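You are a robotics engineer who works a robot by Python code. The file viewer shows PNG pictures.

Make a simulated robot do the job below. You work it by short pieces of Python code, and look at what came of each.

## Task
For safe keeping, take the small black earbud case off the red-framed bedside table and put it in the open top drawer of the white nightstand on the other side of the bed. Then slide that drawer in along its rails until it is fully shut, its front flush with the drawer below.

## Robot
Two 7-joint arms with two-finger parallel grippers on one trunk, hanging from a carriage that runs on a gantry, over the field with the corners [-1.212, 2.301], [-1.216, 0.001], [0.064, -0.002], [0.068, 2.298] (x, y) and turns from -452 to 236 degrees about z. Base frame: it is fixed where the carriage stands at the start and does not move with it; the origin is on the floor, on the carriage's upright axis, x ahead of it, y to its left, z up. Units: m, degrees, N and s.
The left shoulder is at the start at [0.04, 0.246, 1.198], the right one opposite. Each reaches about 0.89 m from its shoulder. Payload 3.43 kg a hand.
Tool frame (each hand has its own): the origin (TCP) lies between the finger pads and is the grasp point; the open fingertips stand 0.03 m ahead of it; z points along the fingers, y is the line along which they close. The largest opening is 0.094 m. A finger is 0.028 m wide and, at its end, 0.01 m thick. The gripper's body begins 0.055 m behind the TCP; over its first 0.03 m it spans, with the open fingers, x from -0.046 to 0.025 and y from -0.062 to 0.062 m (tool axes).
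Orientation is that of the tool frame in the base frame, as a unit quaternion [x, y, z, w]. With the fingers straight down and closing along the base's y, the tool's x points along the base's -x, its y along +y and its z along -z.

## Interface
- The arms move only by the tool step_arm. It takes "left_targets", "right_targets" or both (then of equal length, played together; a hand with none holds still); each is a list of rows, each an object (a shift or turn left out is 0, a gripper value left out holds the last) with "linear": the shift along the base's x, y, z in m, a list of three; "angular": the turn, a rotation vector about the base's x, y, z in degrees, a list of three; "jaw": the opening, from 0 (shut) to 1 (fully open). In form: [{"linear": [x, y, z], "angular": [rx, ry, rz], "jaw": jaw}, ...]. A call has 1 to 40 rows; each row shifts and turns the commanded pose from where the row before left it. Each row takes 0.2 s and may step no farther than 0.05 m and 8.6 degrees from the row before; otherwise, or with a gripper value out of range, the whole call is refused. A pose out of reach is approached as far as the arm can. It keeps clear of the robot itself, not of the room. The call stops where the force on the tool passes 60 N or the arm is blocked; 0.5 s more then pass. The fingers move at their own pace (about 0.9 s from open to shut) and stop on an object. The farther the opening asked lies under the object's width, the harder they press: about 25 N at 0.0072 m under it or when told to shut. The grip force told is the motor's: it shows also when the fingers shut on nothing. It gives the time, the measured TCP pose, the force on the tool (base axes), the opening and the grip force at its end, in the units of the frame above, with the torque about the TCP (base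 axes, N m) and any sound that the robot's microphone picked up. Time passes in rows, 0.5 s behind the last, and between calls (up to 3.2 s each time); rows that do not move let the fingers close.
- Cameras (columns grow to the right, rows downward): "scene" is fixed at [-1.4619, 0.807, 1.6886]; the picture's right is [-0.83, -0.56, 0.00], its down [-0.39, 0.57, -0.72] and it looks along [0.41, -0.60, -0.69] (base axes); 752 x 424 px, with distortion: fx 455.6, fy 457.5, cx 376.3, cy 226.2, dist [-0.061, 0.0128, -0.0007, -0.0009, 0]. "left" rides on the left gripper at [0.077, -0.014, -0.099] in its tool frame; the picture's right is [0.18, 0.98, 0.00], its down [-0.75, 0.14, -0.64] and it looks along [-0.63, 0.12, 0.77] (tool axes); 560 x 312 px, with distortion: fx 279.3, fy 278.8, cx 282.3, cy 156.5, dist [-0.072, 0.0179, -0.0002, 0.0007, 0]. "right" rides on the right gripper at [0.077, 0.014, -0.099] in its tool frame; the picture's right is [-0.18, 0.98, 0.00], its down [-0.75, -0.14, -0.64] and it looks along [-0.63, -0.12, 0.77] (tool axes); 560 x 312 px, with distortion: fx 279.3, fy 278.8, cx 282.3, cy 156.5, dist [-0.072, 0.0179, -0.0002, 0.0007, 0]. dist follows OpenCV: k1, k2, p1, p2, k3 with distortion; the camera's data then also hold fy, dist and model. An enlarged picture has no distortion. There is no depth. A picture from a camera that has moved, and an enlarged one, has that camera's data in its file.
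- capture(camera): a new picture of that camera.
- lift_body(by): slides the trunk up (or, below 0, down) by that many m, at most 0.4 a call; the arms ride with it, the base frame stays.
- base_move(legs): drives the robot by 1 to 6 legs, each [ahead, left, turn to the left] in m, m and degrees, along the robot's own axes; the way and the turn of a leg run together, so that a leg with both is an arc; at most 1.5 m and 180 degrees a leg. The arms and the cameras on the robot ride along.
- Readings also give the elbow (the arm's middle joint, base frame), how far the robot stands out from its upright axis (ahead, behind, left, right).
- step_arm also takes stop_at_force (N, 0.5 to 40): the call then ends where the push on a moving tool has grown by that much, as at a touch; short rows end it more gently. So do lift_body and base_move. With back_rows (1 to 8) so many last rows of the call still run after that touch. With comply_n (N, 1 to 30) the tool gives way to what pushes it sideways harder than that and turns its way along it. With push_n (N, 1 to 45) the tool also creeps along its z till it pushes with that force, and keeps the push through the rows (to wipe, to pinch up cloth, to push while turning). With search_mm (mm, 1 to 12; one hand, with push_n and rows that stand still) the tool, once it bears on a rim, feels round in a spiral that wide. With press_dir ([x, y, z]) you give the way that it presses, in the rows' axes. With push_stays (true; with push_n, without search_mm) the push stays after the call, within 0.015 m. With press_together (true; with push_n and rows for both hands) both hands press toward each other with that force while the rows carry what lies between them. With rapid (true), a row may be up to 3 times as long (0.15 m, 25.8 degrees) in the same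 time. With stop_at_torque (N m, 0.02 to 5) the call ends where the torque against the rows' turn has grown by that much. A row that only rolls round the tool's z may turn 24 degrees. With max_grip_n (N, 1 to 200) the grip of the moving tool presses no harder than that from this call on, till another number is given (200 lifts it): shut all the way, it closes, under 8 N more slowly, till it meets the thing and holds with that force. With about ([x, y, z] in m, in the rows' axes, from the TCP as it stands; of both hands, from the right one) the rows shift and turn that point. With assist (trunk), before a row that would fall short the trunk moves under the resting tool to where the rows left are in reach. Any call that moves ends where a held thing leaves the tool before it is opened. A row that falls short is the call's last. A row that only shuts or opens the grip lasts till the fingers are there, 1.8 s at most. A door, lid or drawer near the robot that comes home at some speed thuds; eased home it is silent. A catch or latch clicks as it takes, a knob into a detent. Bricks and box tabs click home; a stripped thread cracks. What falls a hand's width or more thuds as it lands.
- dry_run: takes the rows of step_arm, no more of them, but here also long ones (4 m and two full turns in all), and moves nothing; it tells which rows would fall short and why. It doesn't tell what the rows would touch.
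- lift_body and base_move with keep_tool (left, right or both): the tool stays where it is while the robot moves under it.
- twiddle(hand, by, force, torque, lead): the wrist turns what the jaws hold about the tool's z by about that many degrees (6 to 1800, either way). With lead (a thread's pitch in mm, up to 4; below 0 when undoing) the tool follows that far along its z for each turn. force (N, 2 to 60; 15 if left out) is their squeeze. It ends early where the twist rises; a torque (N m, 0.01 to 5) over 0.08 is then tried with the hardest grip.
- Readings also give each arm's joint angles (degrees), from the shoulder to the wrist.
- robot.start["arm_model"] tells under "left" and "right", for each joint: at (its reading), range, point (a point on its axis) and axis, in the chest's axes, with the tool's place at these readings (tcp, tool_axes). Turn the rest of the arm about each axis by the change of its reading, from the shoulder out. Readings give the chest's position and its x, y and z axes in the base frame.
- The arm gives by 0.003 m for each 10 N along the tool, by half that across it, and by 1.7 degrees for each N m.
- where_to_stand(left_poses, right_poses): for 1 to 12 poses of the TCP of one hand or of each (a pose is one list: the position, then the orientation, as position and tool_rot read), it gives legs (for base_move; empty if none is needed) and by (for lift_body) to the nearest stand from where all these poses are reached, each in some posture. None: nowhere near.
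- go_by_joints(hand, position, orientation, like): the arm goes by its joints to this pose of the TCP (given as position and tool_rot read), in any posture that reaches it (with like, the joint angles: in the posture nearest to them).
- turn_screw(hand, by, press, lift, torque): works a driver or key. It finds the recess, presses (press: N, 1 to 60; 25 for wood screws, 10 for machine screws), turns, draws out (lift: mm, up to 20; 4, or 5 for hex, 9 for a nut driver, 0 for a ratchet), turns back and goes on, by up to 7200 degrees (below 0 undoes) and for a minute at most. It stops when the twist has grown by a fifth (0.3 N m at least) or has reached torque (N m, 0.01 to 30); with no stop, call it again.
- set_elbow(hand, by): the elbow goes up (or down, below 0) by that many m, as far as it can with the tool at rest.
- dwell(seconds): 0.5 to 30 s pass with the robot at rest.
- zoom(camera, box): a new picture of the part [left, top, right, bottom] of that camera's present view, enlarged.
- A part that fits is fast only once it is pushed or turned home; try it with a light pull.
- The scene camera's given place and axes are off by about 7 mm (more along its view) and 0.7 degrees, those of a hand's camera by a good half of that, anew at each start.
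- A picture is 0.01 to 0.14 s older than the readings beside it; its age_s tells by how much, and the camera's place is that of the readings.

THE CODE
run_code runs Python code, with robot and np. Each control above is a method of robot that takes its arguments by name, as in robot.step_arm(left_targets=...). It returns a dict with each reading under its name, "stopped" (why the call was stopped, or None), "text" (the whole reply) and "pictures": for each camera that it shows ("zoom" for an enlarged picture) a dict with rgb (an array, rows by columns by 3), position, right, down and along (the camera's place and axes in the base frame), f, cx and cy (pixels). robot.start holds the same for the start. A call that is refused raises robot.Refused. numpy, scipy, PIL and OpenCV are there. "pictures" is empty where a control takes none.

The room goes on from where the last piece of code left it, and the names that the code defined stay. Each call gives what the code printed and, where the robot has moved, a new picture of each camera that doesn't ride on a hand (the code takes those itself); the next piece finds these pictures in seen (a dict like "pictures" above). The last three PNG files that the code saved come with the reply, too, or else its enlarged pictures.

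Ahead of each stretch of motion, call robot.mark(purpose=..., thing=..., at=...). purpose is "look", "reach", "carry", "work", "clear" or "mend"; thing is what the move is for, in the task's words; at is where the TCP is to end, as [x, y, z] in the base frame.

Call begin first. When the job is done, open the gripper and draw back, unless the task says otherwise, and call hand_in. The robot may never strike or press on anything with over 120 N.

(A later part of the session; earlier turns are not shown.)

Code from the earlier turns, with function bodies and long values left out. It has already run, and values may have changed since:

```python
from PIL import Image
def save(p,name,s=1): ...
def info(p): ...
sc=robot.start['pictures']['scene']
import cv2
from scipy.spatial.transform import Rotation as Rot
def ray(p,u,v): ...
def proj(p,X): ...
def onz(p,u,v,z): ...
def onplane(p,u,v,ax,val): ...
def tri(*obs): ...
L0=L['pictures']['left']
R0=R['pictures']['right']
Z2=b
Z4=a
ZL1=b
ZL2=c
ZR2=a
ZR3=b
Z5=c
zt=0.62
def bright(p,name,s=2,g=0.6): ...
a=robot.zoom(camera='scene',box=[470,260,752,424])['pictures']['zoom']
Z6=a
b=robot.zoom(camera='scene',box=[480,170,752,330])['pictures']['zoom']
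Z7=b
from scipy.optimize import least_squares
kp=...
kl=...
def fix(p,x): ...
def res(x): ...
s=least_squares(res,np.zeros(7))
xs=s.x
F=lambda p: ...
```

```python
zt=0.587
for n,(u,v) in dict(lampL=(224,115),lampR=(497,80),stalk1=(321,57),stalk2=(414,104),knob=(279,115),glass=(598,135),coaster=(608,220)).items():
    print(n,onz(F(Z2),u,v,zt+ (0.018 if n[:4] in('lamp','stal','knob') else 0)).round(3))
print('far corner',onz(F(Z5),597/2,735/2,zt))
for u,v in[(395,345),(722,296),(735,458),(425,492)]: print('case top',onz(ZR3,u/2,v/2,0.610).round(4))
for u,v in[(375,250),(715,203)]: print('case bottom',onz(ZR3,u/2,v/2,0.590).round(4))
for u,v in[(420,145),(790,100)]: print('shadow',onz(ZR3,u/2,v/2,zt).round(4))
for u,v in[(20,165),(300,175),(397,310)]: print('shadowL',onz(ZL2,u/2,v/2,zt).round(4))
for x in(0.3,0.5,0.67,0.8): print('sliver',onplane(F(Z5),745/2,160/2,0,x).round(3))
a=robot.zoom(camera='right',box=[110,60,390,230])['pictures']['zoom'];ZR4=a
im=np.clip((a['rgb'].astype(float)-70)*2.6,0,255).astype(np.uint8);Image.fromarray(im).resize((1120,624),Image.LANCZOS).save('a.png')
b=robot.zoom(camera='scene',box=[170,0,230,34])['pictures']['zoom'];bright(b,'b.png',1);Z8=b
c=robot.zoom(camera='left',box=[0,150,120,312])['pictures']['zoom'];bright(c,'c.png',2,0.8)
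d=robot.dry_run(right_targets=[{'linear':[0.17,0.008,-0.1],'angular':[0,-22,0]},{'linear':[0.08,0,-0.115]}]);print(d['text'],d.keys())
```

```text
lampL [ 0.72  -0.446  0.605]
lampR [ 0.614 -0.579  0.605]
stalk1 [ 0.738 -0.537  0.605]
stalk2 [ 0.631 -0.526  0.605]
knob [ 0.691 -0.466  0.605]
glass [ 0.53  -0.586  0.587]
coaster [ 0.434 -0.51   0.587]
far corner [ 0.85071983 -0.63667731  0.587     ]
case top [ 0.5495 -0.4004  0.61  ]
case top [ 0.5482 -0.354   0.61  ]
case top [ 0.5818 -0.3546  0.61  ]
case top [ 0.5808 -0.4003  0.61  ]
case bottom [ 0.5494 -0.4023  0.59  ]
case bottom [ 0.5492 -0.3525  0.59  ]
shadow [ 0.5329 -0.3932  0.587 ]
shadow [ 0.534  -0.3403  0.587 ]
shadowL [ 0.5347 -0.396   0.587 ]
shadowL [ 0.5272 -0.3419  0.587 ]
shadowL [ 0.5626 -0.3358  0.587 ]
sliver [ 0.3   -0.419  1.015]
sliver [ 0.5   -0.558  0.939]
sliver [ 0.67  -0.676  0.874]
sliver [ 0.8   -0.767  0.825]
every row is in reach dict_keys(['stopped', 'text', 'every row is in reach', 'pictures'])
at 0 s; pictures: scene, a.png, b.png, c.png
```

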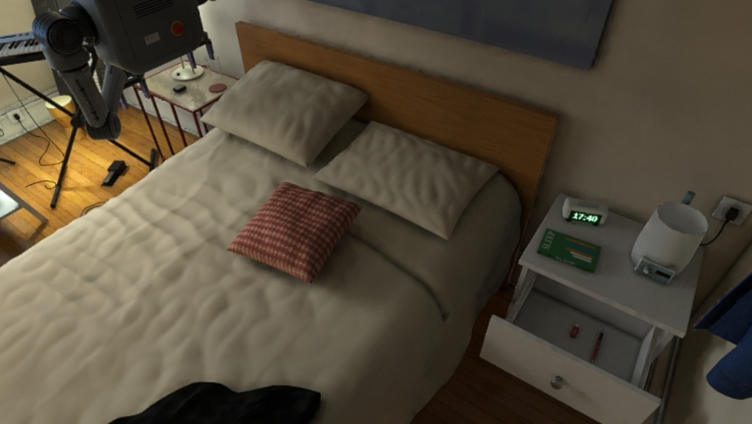

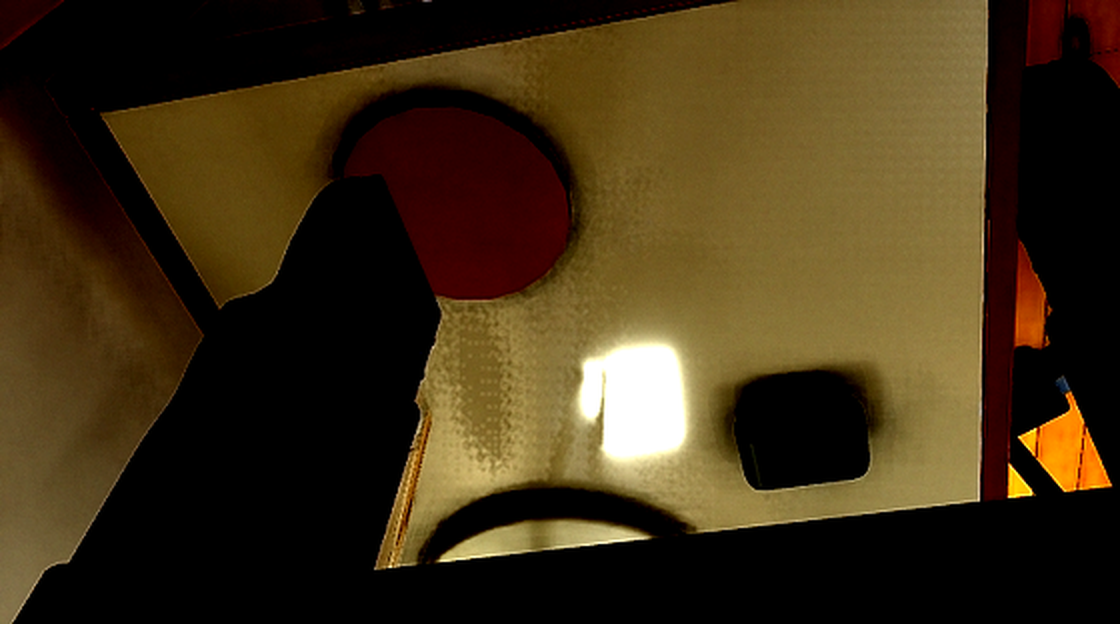

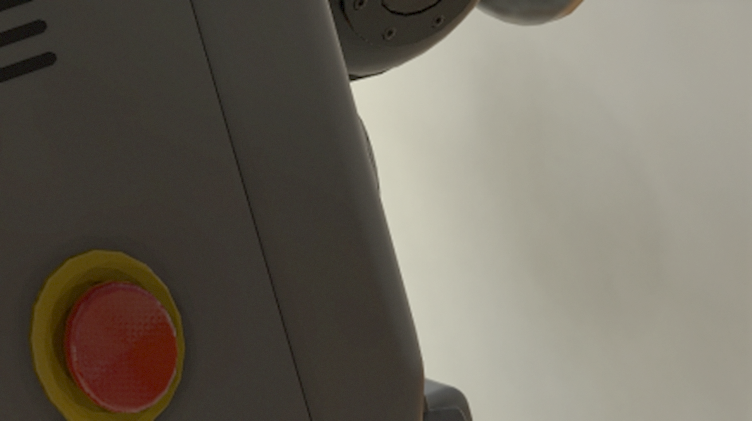

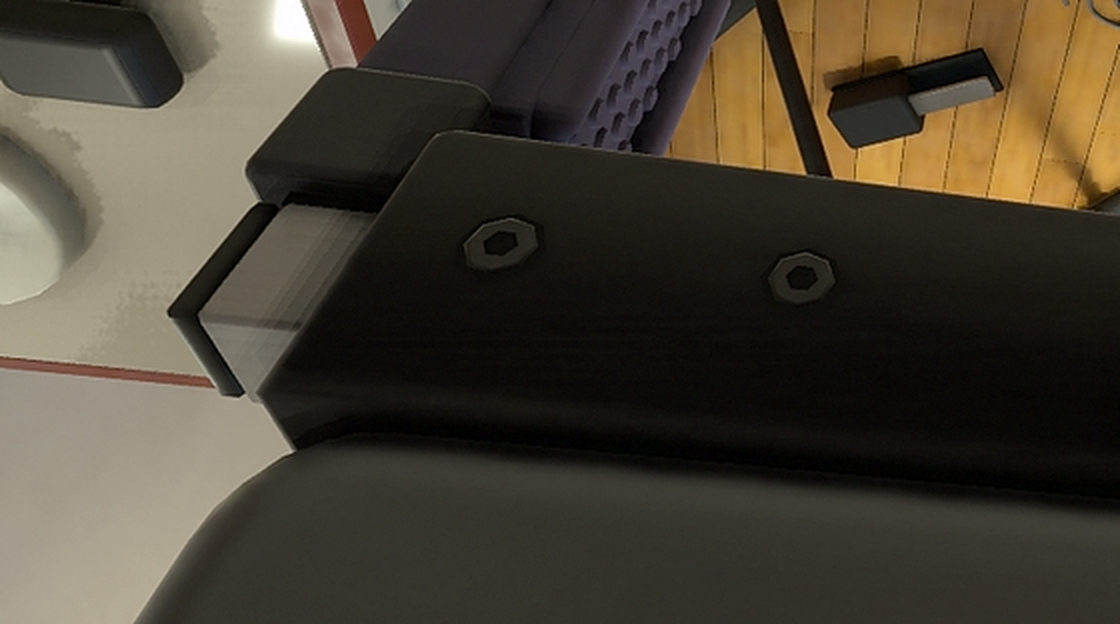

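```python
st=dict(robot.start)
def upd(r):
    global st
    st={**st,**{k:v for k,v in r.items() if k!='pictures'}}; return r
def pose(h='right'): return np.array(st[h+'_position']),Rot.from_quat(st[h+'_tool_rot'])
def toolR(head,tilt):
    # fingers down, leaning by tilt toward the heading
    return Rot.from_euler('z',head,degrees=True)*Rot.from_euler('y',-tilt,degrees=True)*Rot.from_quat([0,1,0,0])
def bez(P,t):
    P=[np.array(p,float) for p in P]
    while len(P)>1: P=[(1-t)*a+t*b for a,b in zip(P,P[1:])]
    return P[0]
def rows(ctrl,R1=None,n=None,h='right',jaw=None,vmax=0.04,wmax=7.,rspan=(0,1),jaw_from=0.):
    p0,R0_=pose(h);P=[p0]+list(ctrl)
    rv=(R1*R0_.inv()).as_rotvec(degrees=True) if R1 is not None else np.zeros(3)
    ts=np.linspace(0,1,400);C=np.array([bez(P,t) for t in ts]);S=np.r_[0,np.cumsum(np.linalg.norm(np.diff(C,axis=0),axis=1))]
    def make(n):
        u=np.linspace(0,1,n+1);e=0.35*u+0.65*(u*u*(3-2*u))
        X=np.stack([np.interp(e*S[-1],S,C[:,k]) for k in range(3)],1)
        a=np.clip((e-rspan[0])/(rspan[1]-rspan[0]),0,1)
        return np.diff(X,axis=0),np.diff(a)[:,None]*rv,e
    if n is None:
        n=1
        while True:
            dx,da,e=make(n)
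            if np.linalg.norm(dx,axis=1).max()<=vmax and np.linalg.norm(da,axis=1).max()<=wmax: break
            n+=1
    dx,da,e=make(n);out=[]
    for i in range(n):
        r={'linear':dx[i].round(5).tolist(),'angular':da[i].round(3).tolist()}
        if jaw is not None and e[i+1]>=jaw_from: r['jaw']=jaw
        out.append(r)
    return out
print(toolR(0,20).as_matrix().round(2))
pre=[0.505,-0.377,0.69]
rw=rows([[0.40,-0.38,0.73],pre],toolR(0,20));print(len(rw),robot.dry_run(right_targets=rw)['text'])
robot.mark(purpose='reach',thing='small black earbud case',at=[0.555,-0.377,0.623])
r=upd(robot.step_arm(right_targets=rw));print(r['text'])
R1=robot.capture(camera='right')['pictures']['right'];bright(R1,'a.png',2,0.8)
```

```text
[[-0.94  0.    0.34]
 [ 0.    1.    0.  ]
 [-0.34  0.   -0.94]]
8 every row is in reach
time: 2.1
left_position: [0.3191, -0.0287, 0.7887]
left_tool_rot: [-0.001, 1.0, -0.001, 0.001]
left_ft_force: [0.2, -0.2, -0.2]
left_wrist_torque: [-0.02, -0.02, 0.05]
left_width: 0.0941
left_grip_force: 0.0
left_joint angles: [4.2, 0.0, -47.9, 110.5, 7.7, -113.5, 40.7]
left_elbow: [0.0847, 0.2256, 0.8649]
right_position: [0.5041, -0.3789, 0.6907]
right_tool_rot: [-0.001, 0.985, 0.001, 0.175]
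right_ft_force: [-0.1, 0.2, 0.5]
right_wrist_torque: [-0.02, 0.02, 0.01]
right_width: 0.0944
right_grip_force: 0.0
right_joint angles: [32.6, 55.6, -55.5, 86.8, -48.0, -31.3, 95.4]
right_elbow: [0.1681, -0.51, 1.0324]
right joints allow a turn about the tool's z of: [230.0, -290.0]
trunk travel left (down, up): [-0.431, 0.35]
robot x, y, heading: [0.0001, -0.0023, 0.1]
stands out: [0.529, 0.094, 0.317, 0.59]
chest position: [-0.0005, -0.0005, 1.1998]
chest axes: [[1.0, 0.0, -0.0001], [0.0, 1.0, 0.0], [0.0001, 0.0, 1.0]]
at 2 s; pictures: scene, a.png
```

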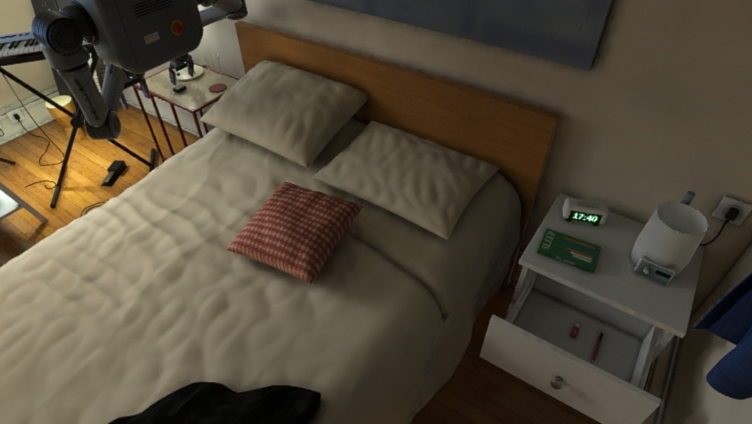

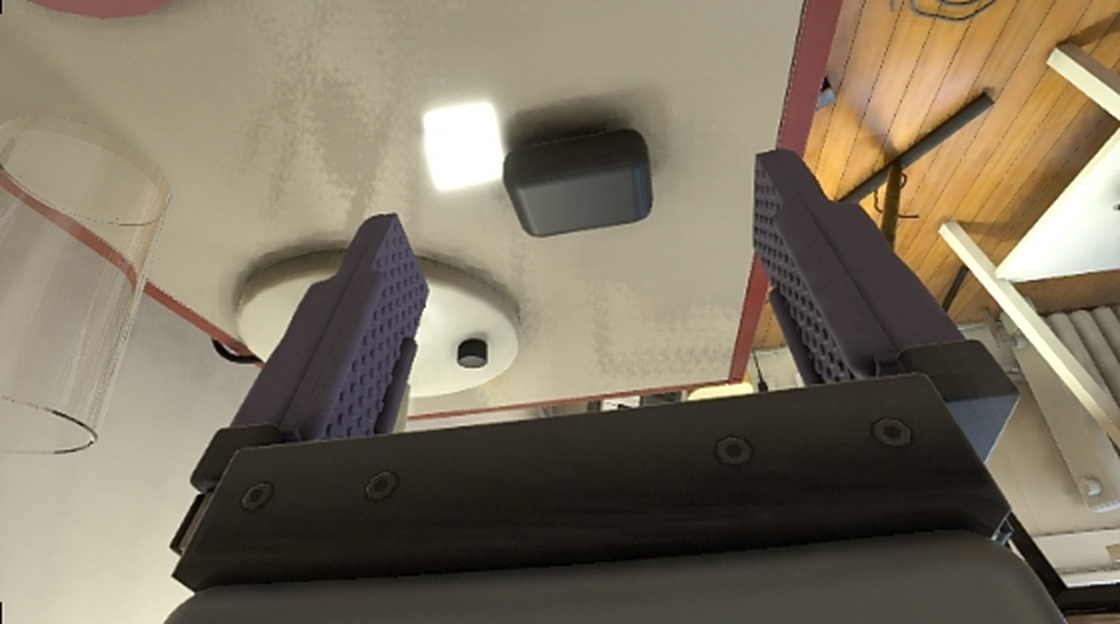

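```python
a=robot.zoom(camera='right',box=[230,45,350,130])['pictures']['zoom'];bright(a,'a.png',2,0.6);ZR5=a
b=robot.zoom(camera='right',box=[160,50,430,160])['pictures']['zoom'];ZR6=b
p,Rt=pose()
im=cv2.resize((255*(b['rgb']/255.)**0.6).astype(np.uint8),None,fx=2,fy=2,interpolation=cv2.INTER_CUBIC)
for sy in(-1,1):
    for x in(-0.014,0,0.014):
        for z in (0.03,0):
            u,v=proj(b,p+Rt.apply([x,sy*0.047,z]))[0];cv2.circle(im,(int(2*u),int(2*v)),3,(255,255,0),-1)
for X in[[0.5495,-0.4004,0.61],[0.5482,-0.354,0.61],[0.5818,-0.3546,0.61],[0.5808,-0.4003,0.61]]:
    u,v=proj(b,X)[0];cv2.circle(im,(int(2*u),int(2*v)),3,(255,0,0),-1)
Image.fromarray(im).save('b.png')
c=robot.zoom(camera='scene',box=[150,40,230,112])['pictures']['zoom'];bright(c,'c.png',2,0.8)
```

```text
at 2 s; pictures: a.png, b.png, c.png
```

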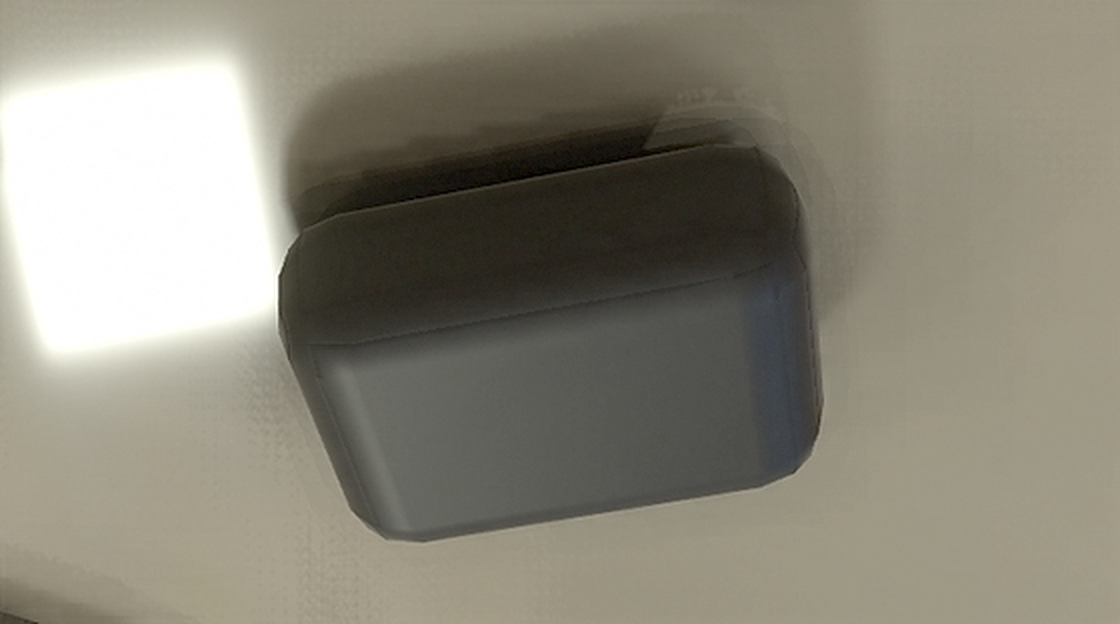

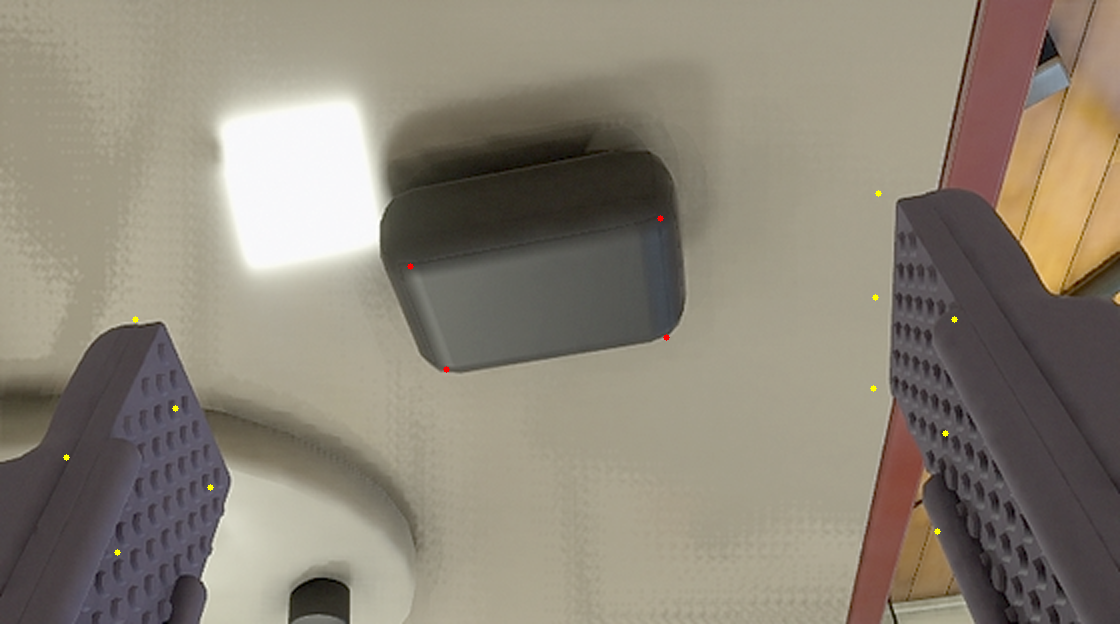

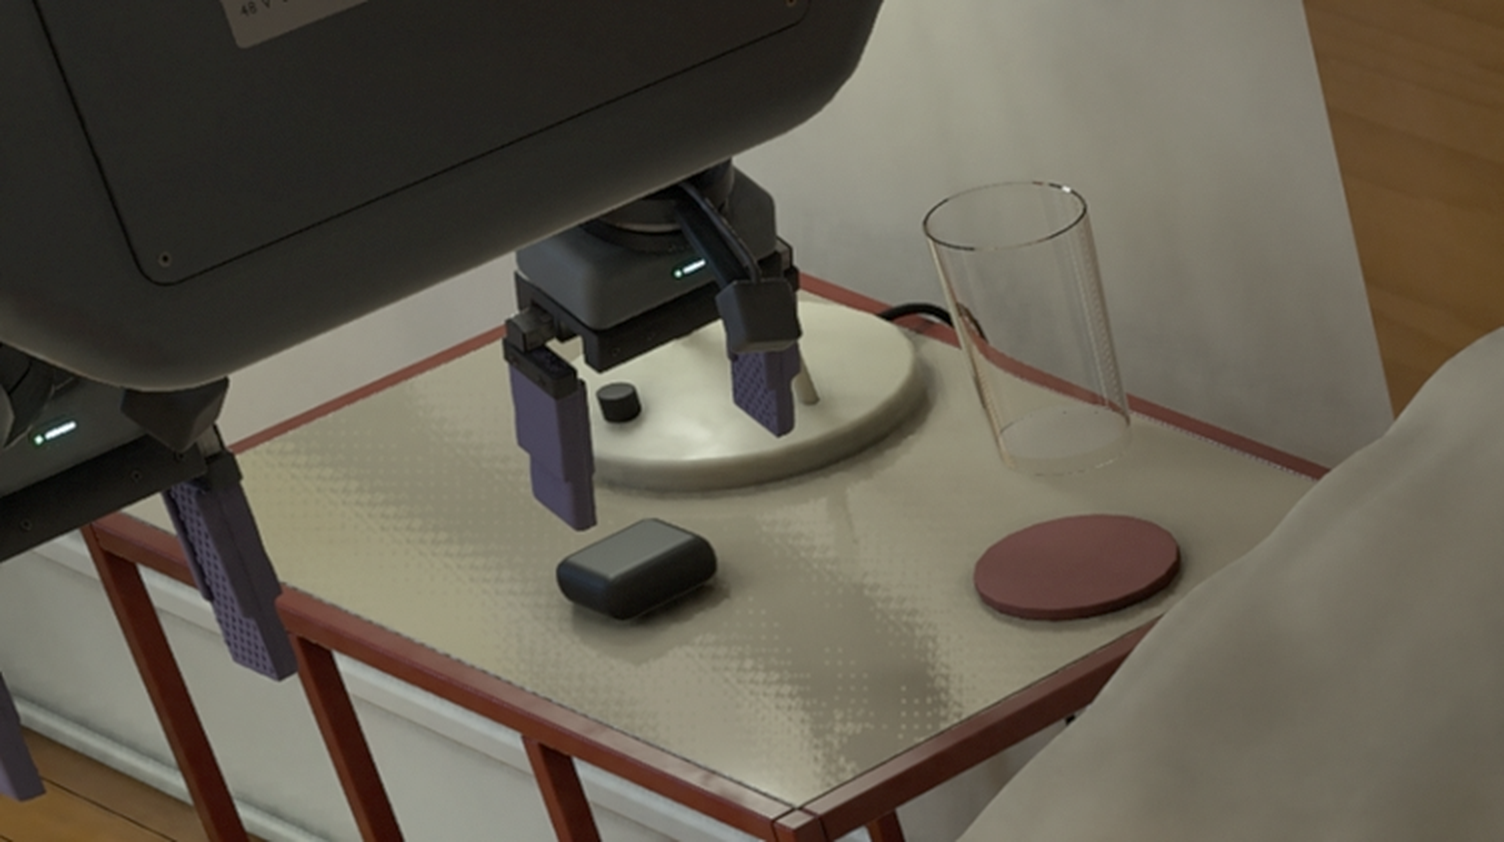

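```python
print(tri((ZR3,395/2,345/2),(ZR5,335/2,357/2)),tri((ZR3,722/2,296/2),(ZR5,765/2,277/2)),tri((ZR3,715/2,203/2),(ZR5,752/2,148/2)))
g=[0.556,-0.380,0.6235]
rw=rows([[0.545,-0.380,0.665],g],toolR(0,20),vmax=0.018);print(len(rw))
r=upd(robot.step_arm(right_targets=rw));print(r['stopped'],r['right_position'],r['right_ft_force'],r['right_elbow'])
if r['stopped'] is None and np.linalg.norm(r['right_ft_force'])<4:
    r=upd(robot.step_arm(right_targets=[{'jaw':0.0}],max_grip_n=16));print(r['text'])
R2=robot.capture(camera='right')['pictures']['right'];bright(R2,'a.png',2,0.7)
c=robot.zoom(camera='scene',box=[150,55,215,112])['pictures']['zoom'];bright(c,'c.png',1,0.8)
```

```text
(array([ 0.5506, -0.4004,  0.6092]), [0.0002, 0.0002]) (array([ 0.5492, -0.3547,  0.6095]), [0.0008, 0.0008]) (array([ 0.6218, -0.3484,  0.5126]), [0.0007, 0.0007])
7
None [0.5559, -0.3787, 0.622] [-1.2, 0.5, 1.4] [0.2117, -0.4548, 0.9964]
time: 5.8
left_position: [0.3192, -0.0286, 0.7888]
left_tool_rot: [-0.001, 1.0, -0.001, 0.001]
left_ft_force: [1.0, 0.1, 0.4]
left_mean force: [-0.03, -0.05, 0.05]
left_wrist_torque: [-0.02, 0.0, 0.03]
left_width: 0.0941
left_grip_force: 0.1
left_joint angles: [4.2, 0.0, -47.9, 110.5, 7.7, -113.5, 40.7]
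left_elbow: [0.0847, 0.2256, 0.8649]
right_position: [0.5557, -0.3787, 0.6226]
right_tool_rot: [0.001, 0.985, 0.0, 0.174]
right_ft_force: [-0.4, -0.3, -0.5]
right_mean force: [0.04, -0.09, 0.09]
right_wrist_torque: [-0.01, -0.03, 0.02]
right_width: 0.0596
right_grip_force: 14.8
right_joint angles: [36.4, 42.5, -58.4, 62.8, -40.2, -26.3, 82.4]
right_elbow: [0.2098, -0.4564, 0.9948]
right joints allow a turn about the tool's z of: [330.0, -300.0]
trunk travel left (down, up): [-0.431, 0.35]
robot x, y, heading: [0.0001, -0.0023, 0.1]
stands out: [0.579, 0.094, 0.317, 0.535]
chest position: [-0.0004, -0.0004, 1.1997]
chest axes: [[1.0, 0.0, 0.0], [0.0, 1.0, 0.0], [0.0, 0.0, 1.0]]
at 6 s; pictures: scene, a.png, c.png
```

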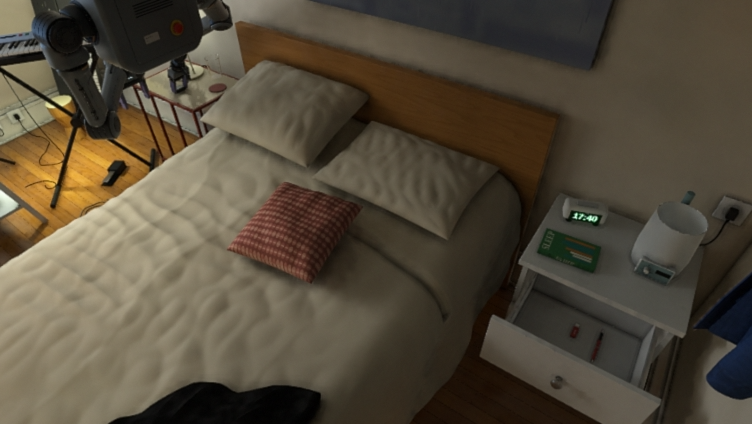

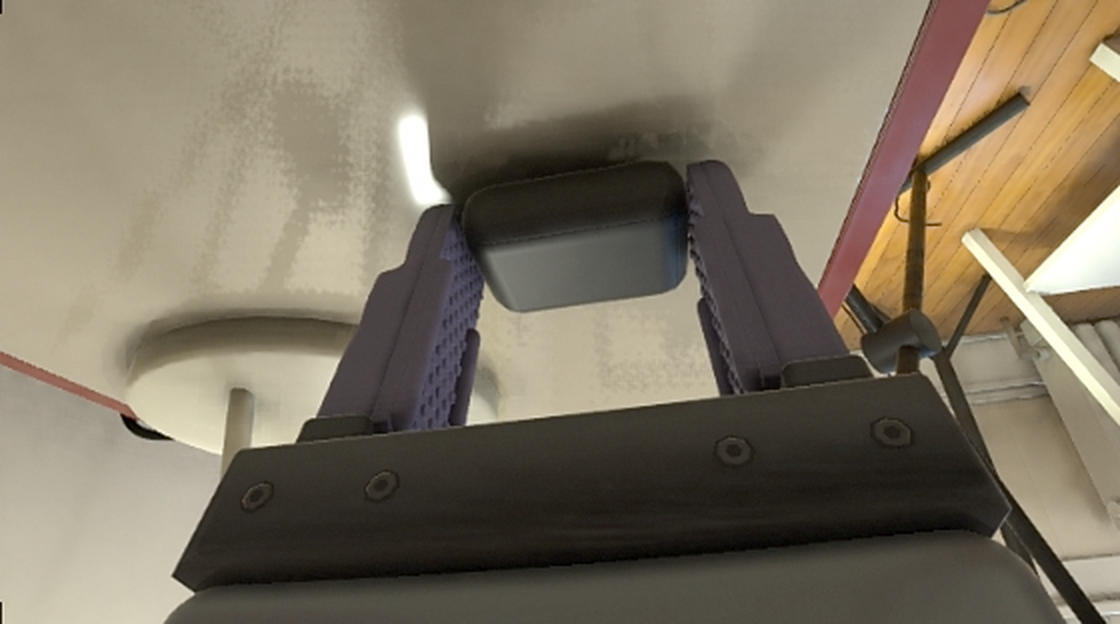

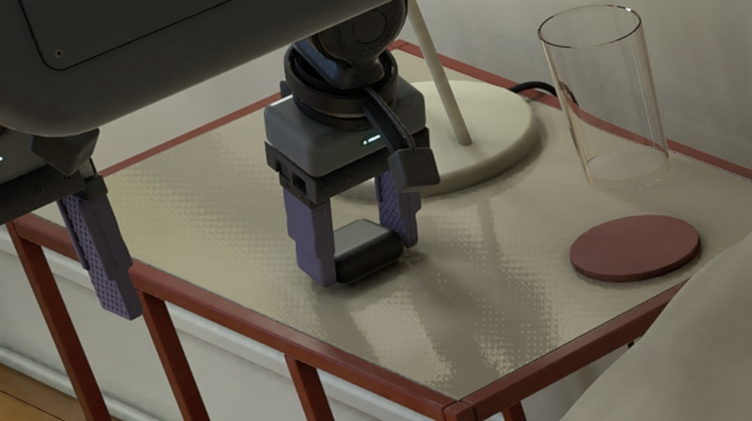

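```python
for z in(0.6,0.7,0.8,0.9,1.0):
    print(z,[onz(F(Z6),u/2,v/2,z).round(2).tolist()[:2] for u,v in[(1152,348),(1230,355),(1390,432),(1230,590),(1420,713),(1500,700)]])
print('curtain edge',[onplane(F(Z6),1500/2,35/2,0,x).round(2) for x in(-1.85,-1.8)])
h=0.595
fy=onz(F(Z6),130/2,278/2,h-0.025)[1];print('front y',fy)
print('front bottom',onplane(F(Z6),72/2,468/2,1,fy),'knob base',onplane(F(Z6),466/2,585/2,1,fy),'knob',onplane(F(Z6),455/2,612/2,1,fy+0.025))
for z in(0.41,0.43,0.45):
    print(z,[(n,onz(F(Z6),u/2,v/2,z).round(3).tolist()[:2]) for n,u,v in[('bl',332,140),('br',887,400),('usb',535,380),('usb2',558,315),('pen',632,505),('pen2',685,345)]])
for n,u,v in[('pillowR front',445,238),('pillow mid',420,185),('cushion',312,281),('cushion',360,206),('bed edge',450,320),('pillowL',201,119),('pillowL top',265,62)]:
    print(n,[onz(F(sc),u,v,z).round(2).tolist()[:2] for z in(0.55,0.65,0.75)])
print('headboard top',onplane(F(sc),558,118,1,-0.622))
print('painting',onplane(F(sc),591,68,1,-0.65))
print('kettle top',onplane(F(Z7),1090/2,250/2,1,-0.53))
```

```text
0.6 [[-1.81, -0.28], [-1.84, -0.3], [-1.92, -0.3], [-1.86, -0.14], [-1.95, -0.12], [-1.98, -0.15]]
0.7 [[-1.78, -0.18], [-1.81, -0.2], [-1.88, -0.19], [-1.82, -0.05], [-1.9, -0.04], [-1.93, -0.06]]
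0.8 [[-1.74, -0.08], [-1.77, -0.1], [-1.84, -0.09], [-1.79, 0.03], [-1.86, 0.05], [-1.88, 0.03]]
0.9 [[-1.71, 0.02], [-1.74, 0.0], [-1.8, 0.01], [-1.75, 0.12], [-1.81, 0.14], [-1.84, 0.11]]
1.0 [[-1.68, 0.12], [-1.7, 0.11], [-1.75, 0.11], [-1.71, 0.21], [-1.77, 0.22], [-1.79, 0.2]]
curtain edge [array([-1.85, -0.35,  0.84]), array([-1.8 , -0.2 ,  0.95])]
front y -0.019050882354009757
front bottom [-1.30267215 -0.01905088  0.34947514] knob base [-1.54138368 -0.01905088  0.44918125] knob [-1.54108139  0.00594912  0.4561625 ]
0.41 [('bl', [-1.352, -0.331]), ('br', [-1.73, -0.329]), ('usb', [-1.535, -0.214]), ('usb2', [-1.532, -0.273]), ('pen', [-1.613, -0.158]), ('pen2', [-1.609, -0.298])]
0.43 [('bl', [-1.354, -0.313]), ('br', [-1.726, -0.311]), ('usb', [-1.534, -0.198]), ('usb2', [-1.531, -0.256]), ('pen', [-1.611, -0.143]), ('pen2', [-1.607, -0.28])]
0.45 [('bl', [-1.355, -0.295]), ('br', [-1.721, -0.294]), ('usb', [-1.532, -0.182]), ('usb2', [-1.53, -0.239]), ('pen', [-1.608, -0.127]), ('pen2', [-1.605, -0.263])]
pillowR front [[-1.03, -0.25], [-1.06, -0.15], [-1.1, -0.06]]
pillow mid [[-0.81, -0.45], [-0.86, -0.34], [-0.92, -0.23]]
cushion [[-0.77, 0.16], [-0.83, 0.22], [-0.89, 0.28]]
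cushion [[-0.68, -0.22], [-0.75, -0.13], [-0.82, -0.04]]
bed edge [[-1.2, 0.05], [-1.22, 0.11], [-1.25, 0.18]]
pillowL [[0.32, -0.29], [0.16, -0.2], [0.0, -0.1]]
pillowL top [[0.51, -0.92], [0.34, -0.77], [0.16, -0.62]]
headboard top [-1.20965807 -0.622       0.90412707]
painting [-1.25692388 -0.65        1.08077544]
kettle top [-1.66926708 -0.53        0.76705169]
at 6 s; pictures: none, as the robot has not moved
```

```python
carry=[0.36,-0.31,0.85]
rw=rows([[0.545,-0.379,0.69],[0.43,-0.36,0.76],carry],None,vmax=0.04);print(len(rw),robot.dry_run(right_targets=rw)['text'])
robot.mark(purpose='carry',thing='small black earbud case',at=[-1.43,-0.18,0.44])
r=upd(robot.step_arm(right_targets=rw));print(r['text'])
q=toolR(-90,20).as_quat().tolist();q2=toolR(-90,50).as_quat().tolist()
w=robot.where_to_stand(right_poses=[[-1.43,-0.18,0.43]+q,[-1.43,-0.18,0.7]+q,[-1.54,0.06,0.47]+q2,[-1.54,-0.22,0.47]+q2]);print(w['text'],{k:v for k,v in w.items() if k!='text'})
R3=robot.capture(camera='right')['pictures']['right'];bright(R3,'a.png',2,0.7)
```

```text
11 every row is in reach
time: 8.4
left_position: [0.3194, -0.0286, 0.7888]
left_tool_rot: [-0.001, 1.0, -0.001, 0.001]
left_ft_force: [0.3, -0.2, -1.4]
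left_wrist_torque: [0.01, -0.02, 0.0]
left_width: 0.0941
left_grip_force: 0.1
left_joint angles: [4.3, -0.1, -47.9, 110.8, 7.7, -114.0, 40.8]
left_elbow: [0.0854, 0.2206, 0.8628]
right_position: [0.3602, -0.3117, 0.8488]
right_tool_rot: [0.001, 0.985, 0.0, 0.175]
right_ft_force: [-0.8, -1.5, 0.0]
right_wrist_torque: [0.01, 0.01, -0.01]
right_width: 0.0595
right_grip_force: 14.5
right_joint angles: [35.6, 72.6, -50.9, 135.3, -77.2, -36.2, 141.2]
right_elbow: [0.128, -0.5619, 1.1101]
right joints allow a turn about the tool's z of: [30.0, -310.0]
trunk travel left (down, up): [-0.431, 0.35]
robot x, y, heading: [0.0001, -0.0023, 0.1]
stands out: [0.384, 0.094, 0.317, 0.639]
chest position: [-0.0005, -0.0005, 1.1977]
chest axes: [[1.0, 0.0, 0.0001], [0.0, 1.0, 0.0], [-0.0001, 0.0, 1.0]]
legs: [[-0.9, 0.225, 0.0], [0.0, 0.0, -60.0]]
by: -0.3 {'stopped': None, 'legs': [[-0.9, 0.225, 0.0], [0.0, 0.0, -60.0]], 'by': -0.3, 'pictures': {}}
at 8 s; pictures: scene, a.png
```

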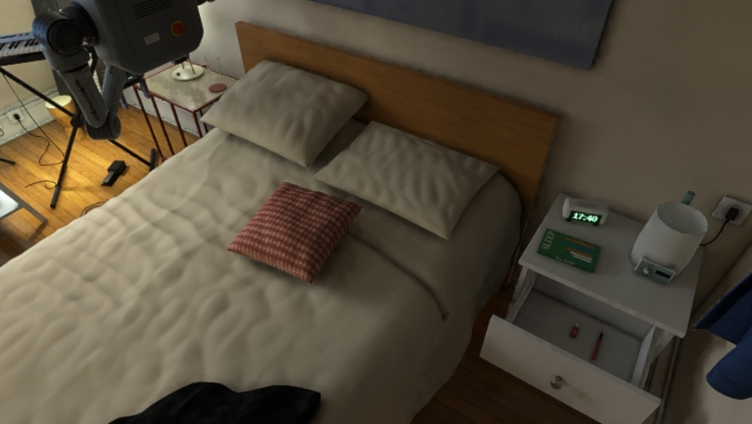

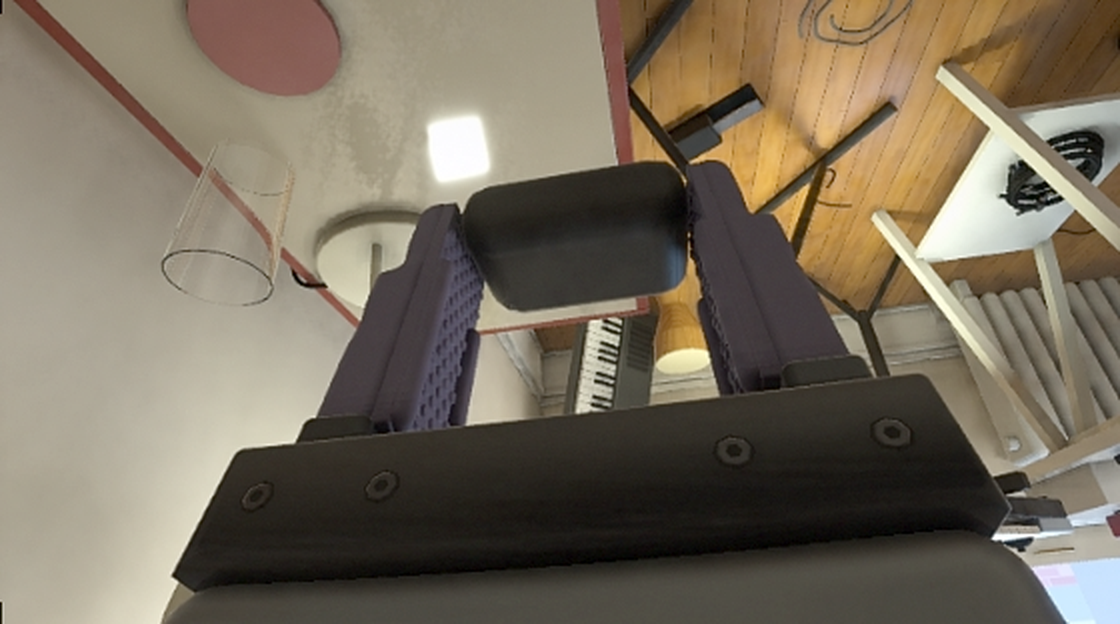

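```python
def test(cx,cy,hd,by,seq):
    Rb=Rot.from_euler('z',hd,degrees=True);p,Rt=pose();out=[]
    for X,Rw in seq:
        Xr=Rb.inv().apply(np.array(X)-[cx,cy,by]);Rr=Rb.inv()*Rw
        out.append({'linear':(Xr-p).tolist(),'angular':(Rr*Rt.inv()).as_rotvec(degrees=True).tolist()});p,Rt=Xr,Rr
    return robot.dry_run(right_targets=out)['text']
seq=[([-1.44,-0.16,0.68],toolR(-90,20)),([-1.44,-0.18,0.40],toolR(-90,20)),([-1.44,-0.15,0.66],toolR(-90,20)),([-1.5,0.04,0.66],toolR(-90,45)),([-1.54,0.05,0.52],toolR(-90,60)),([-1.54,-0.26,0.52],toolR(-90,60)),([-1.54,-0.12,0.58],toolR(-90,60))]
for s_ in[(-1.08,0.17,-90,0),(-1.08,0.2,-75,0),(-1.05,0.2,-80,0),(-1.05,0.25,-80,-0.1),(-1.1,0.22,-70,0),(-1.08,0.26,-75,-0.08)]:
    Rb=Rot.from_euler('z',s_[2],degrees=True)
    print(s_,'elbow',(Rb.apply(st['right_elbow'])+[s_[0],s_[1],0]).round(2),'L',(Rb.apply(st['left_position'])+[s_[0],s_[1],s_[3]]).round(2),'R',(Rb.apply(st['right_position'])+[s_[0],s_[1],s_[3]]).round(2),test(*s_,seq))
```

```text
(-1.08, 0.17, -90, 0) elbow [-1.64  0.04  1.11] L [-1.11 -0.15  0.79] R [-1.39 -0.19  0.85] every row is in reach
(-1.08, 0.2, -75, 0) elbow [-1.59 -0.07  1.11] L [-1.02 -0.12  0.79] R [-1.29 -0.23  0.85] every row is in reach
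(-1.05, 0.2, -80, 0) elbow [-1.58 -0.02  1.11] L [-1.02 -0.12  0.79] R [-1.29 -0.21  0.85] every row is in reach
(-1.05, 0.25, -80, -0.1) elbow [-1.58  0.03  1.11] L [-1.02 -0.07  0.69] R [-1.29 -0.16  0.75] every row is in reach
(-1.1, 0.22, -70, 0) elbow [-1.58 -0.09  1.11] L [-1.02 -0.09  0.79] R [-1.27 -0.23  0.85] every row is in reach
(-1.08, 0.26, -75, -0.08) elbow [-1.59 -0.01  1.11] L [-1.02 -0.06  0.71] R [-1.29 -0.17  0.77] every row is in reach
at 8 s; pictures: scene
```

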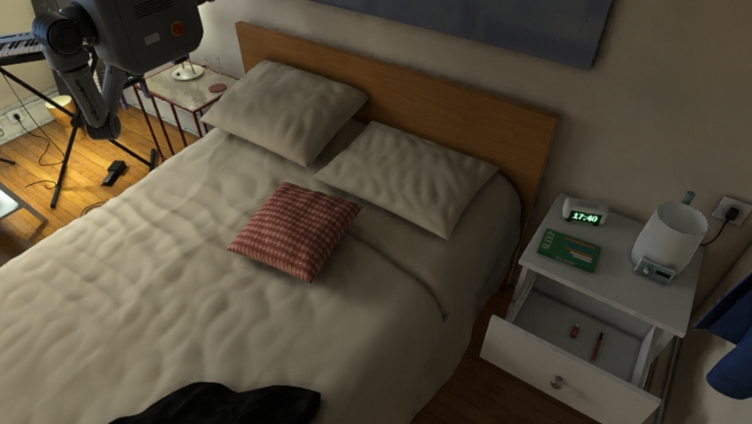

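```python
def leg(ch,h0,th):
    v=Rot.from_euler('z',-(h0+th/2),degrees=True).apply([ch[0],ch[1],0])/np.sinc(th/360)
    return [round(float(v[0]),4),round(float(v[1]),4),th]
legs=[leg((-0.42,0.26),0,-45),leg((-0.66,-0.06),-45,-30)];print(legs)
r=upd(robot.base_move(legs=legs));print(r['text'])
R4=robot.capture(camera='right')['pictures']['right'];bright(R4,'a.png',2,0.7)
L4=robot.capture(camera='left')['pictures']['left'];bright(L4,'b.png',2,0.7)
```

```text
[[-0.5003, 0.0816, -45], [-0.2812, -0.6085, -30]]
time: 14.8
left_position: [-1.0215, -0.1189, 0.7875]
left_tool_rot: [0.602, 0.798, 0.001, 0.0]
left_ft_force: [0.5, -0.1, 0.6]
left_wrist_torque: [-0.04, 0.03, 0.02]
left_width: 0.0941
left_grip_force: 0.1
left_joint angles: [4.3, -0.1, -47.9, 110.8, 7.7, -114.0, 40.8]
left_elbow: [-0.8474, 0.1757, 0.8592]
right_position: [-1.2833, -0.2348, 0.8501]
right_tool_rot: [0.593, 0.786, -0.105, 0.139]
right_ft_force: [0.7, 0.3, -1.2]
right_wrist_torque: [-0.01, 0.01, 0.0]
right_width: 0.0595
right_grip_force: 14.7
right_joint angles: [35.6, 72.6, -50.9, 135.2, -77.1, -36.2, 141.1]
right_elbow: [-1.5869, -0.08, 1.1084]
trunk travel left (down, up): [-0.431, 0.35]
robot x, y, heading: [-1.0866, 0.1971, -74.5]
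stands out: [0.384, 0.094, 0.317, 0.638]
chest position: [-1.0812, 0.1952, 1.1973]
chest axes: [[0.2753, -0.9614, 0.0002], [0.9614, 0.2753, 0.0004], [-0.0005, 0.0001, 1.0]]
at 15 s; pictures: scene, a.png, b.png
```

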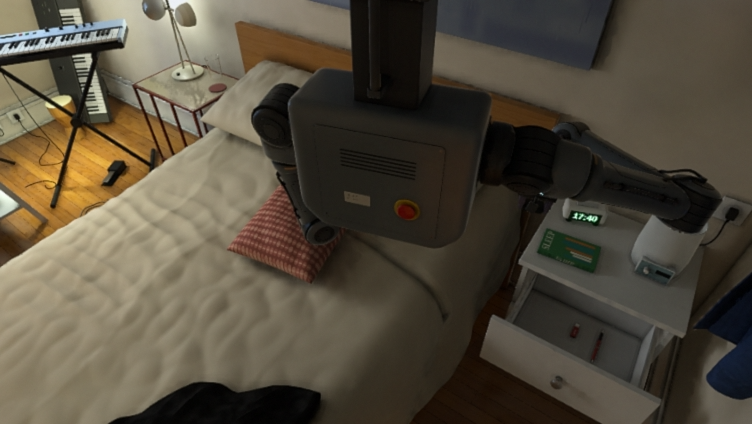

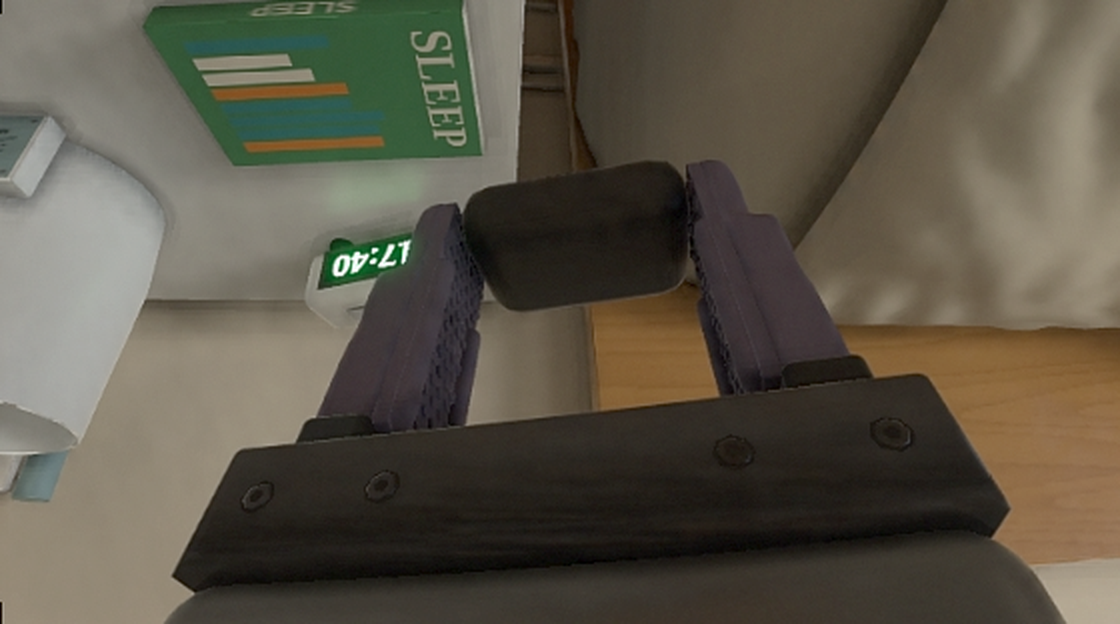

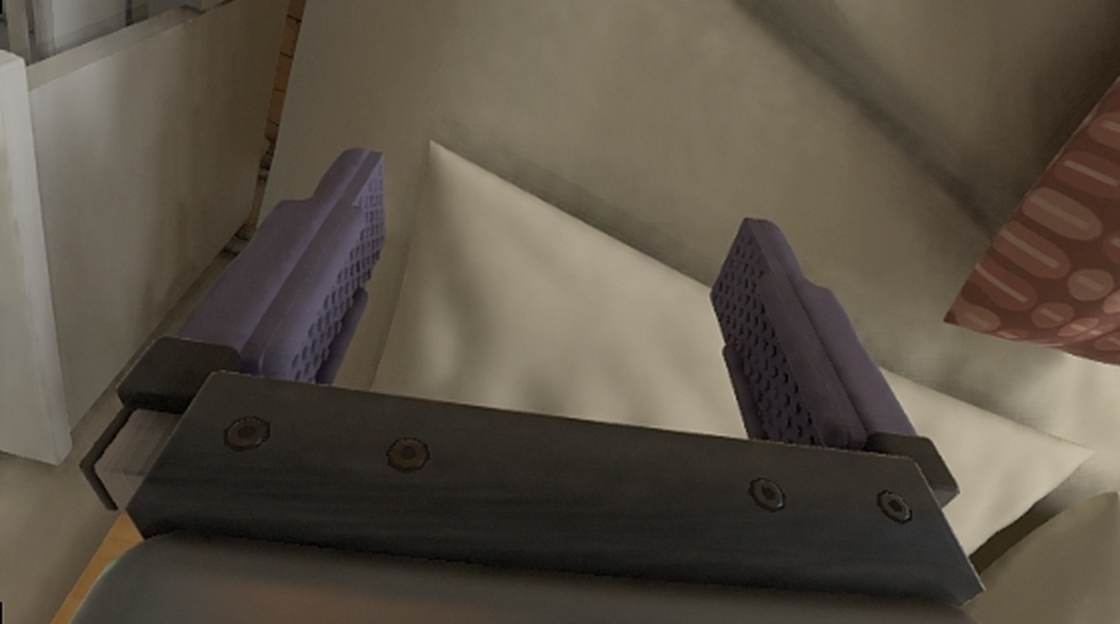

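```python
print('book1',tri((R4,481/2,153/2),(F(Z7),367/2,305/2)))
print('book2',tri((R4,234/2,164/2),(F(Z7),651/2,400/2)))
print('top back corner',tri((L4,58/2,463/2),(F(Z7),437/2,123/2)))
print('top front corner low',tri((L4,23/2,58/2),(F(Z7),221/2,482/2)))
print('pillow corner',tri((L4,431/2,142/2),(F(sc),447,238.5)))
print('cushion corner',tri((L4,945/2,321/2),(F(sc),362,207)))
a=robot.zoom(camera='left',box=[0,0,150,84])['pictures']['zoom'];bright(a,'a.png',2);ZL5=a
```

```text
book1 (array([-1.3122, -0.4327,  0.601 ]), [0.0047, 0.0047])
book2 (array([-1.4949, -0.4477,  0.6022]), [0.0043, 0.0043])
top back corner (array([-1.2931, -0.6541,  0.5961]), [0.0037, 0.0037])
top front corner low (array([-1.2897, -0.2527,  0.5768]), [0.0023, 0.0023])
pillow corner (array([-1.0649, -0.1715,  0.6334]), [0.0003, 0.0003])
cushion corner (array([-0.7504, -0.1375,  0.6368]), [0.0004, 0.0004])
at 15 s; pictures: a.png
```

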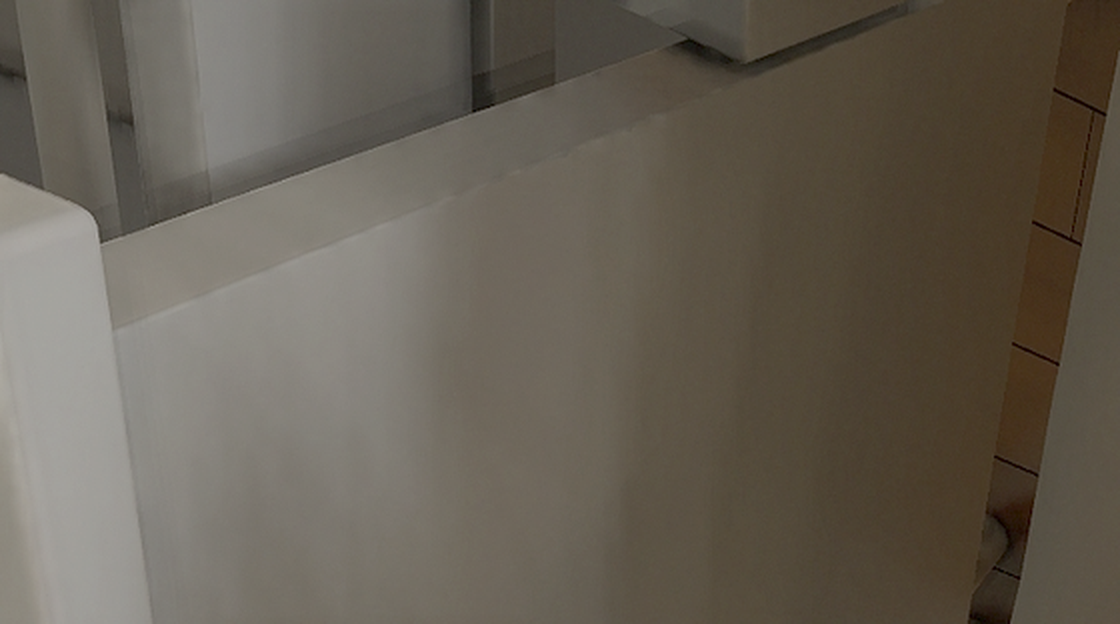

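```python
rw=rows([[-1.42,-0.18,0.79],[-1.44,-0.18,0.65]],toolR(-90,20),vmax=0.04);print(len(rw),robot.dry_run(right_targets=rw)['text'])
robot.mark(purpose='carry',thing='small black earbud case',at=[-1.44,-0.205,0.43])
r=upd(robot.step_arm(right_targets=rw));print(r['text'])
R5=robot.capture(camera='right')['pictures']['right'];bright(R5,'a.png',2,0.6)
b=robot.zoom(camera='scene',box=[460,200,752,424])['pictures']['zoom'];bright(b,'b.png');Z9=b
```

```text
10 every row is in reach
time: 17.4
left_position: [-1.0222, -0.118, 0.7889]
left_tool_rot: [0.602, 0.798, 0.0, 0.0]
left_ft_force: [-0.2, -0.4, 0.2]
left_wrist_torque: [0.02, -0.02, -0.01]
left_width: 0.0941
left_grip_force: 0.1
left_joint angles: [4.3, -0.1, -47.9, 110.8, 7.7, -114.0, 40.8]
left_elbow: [-0.8474, 0.1757, 0.8592]
right_position: [-1.4381, -0.1795, 0.6476]
right_tool_rot: [0.695, 0.698, -0.121, 0.122]
right_ft_force: [0.1, -1.4, -0.2]
right_wrist_torque: [0.04, 0.02, 0.0]
right_width: 0.0595
right_grip_force: 14.4
right_joint angles: [6.7, 82.0, -70.0, 111.7, -8.7, -34.6, 106.4]
right_elbow: [-1.6219, -0.019, 1.1246]
right joints allow a turn about the tool's z of: [60.0, -280.0]
trunk travel left (down, up): [-0.431, 0.35]
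robot x, y, heading: [-1.087, 0.1972, -74.5]
stands out: [0.374, 0.094, 0.317, 0.648]
chest position: [-1.0828, 0.1973, 1.1988]
chest axes: [[0.2751, -0.9614, 0.0], [0.9614, 0.2751, 0.0], [0.0, 0.0, 1.0]]
at 17 s; pictures: scene, a.png, b.png
```

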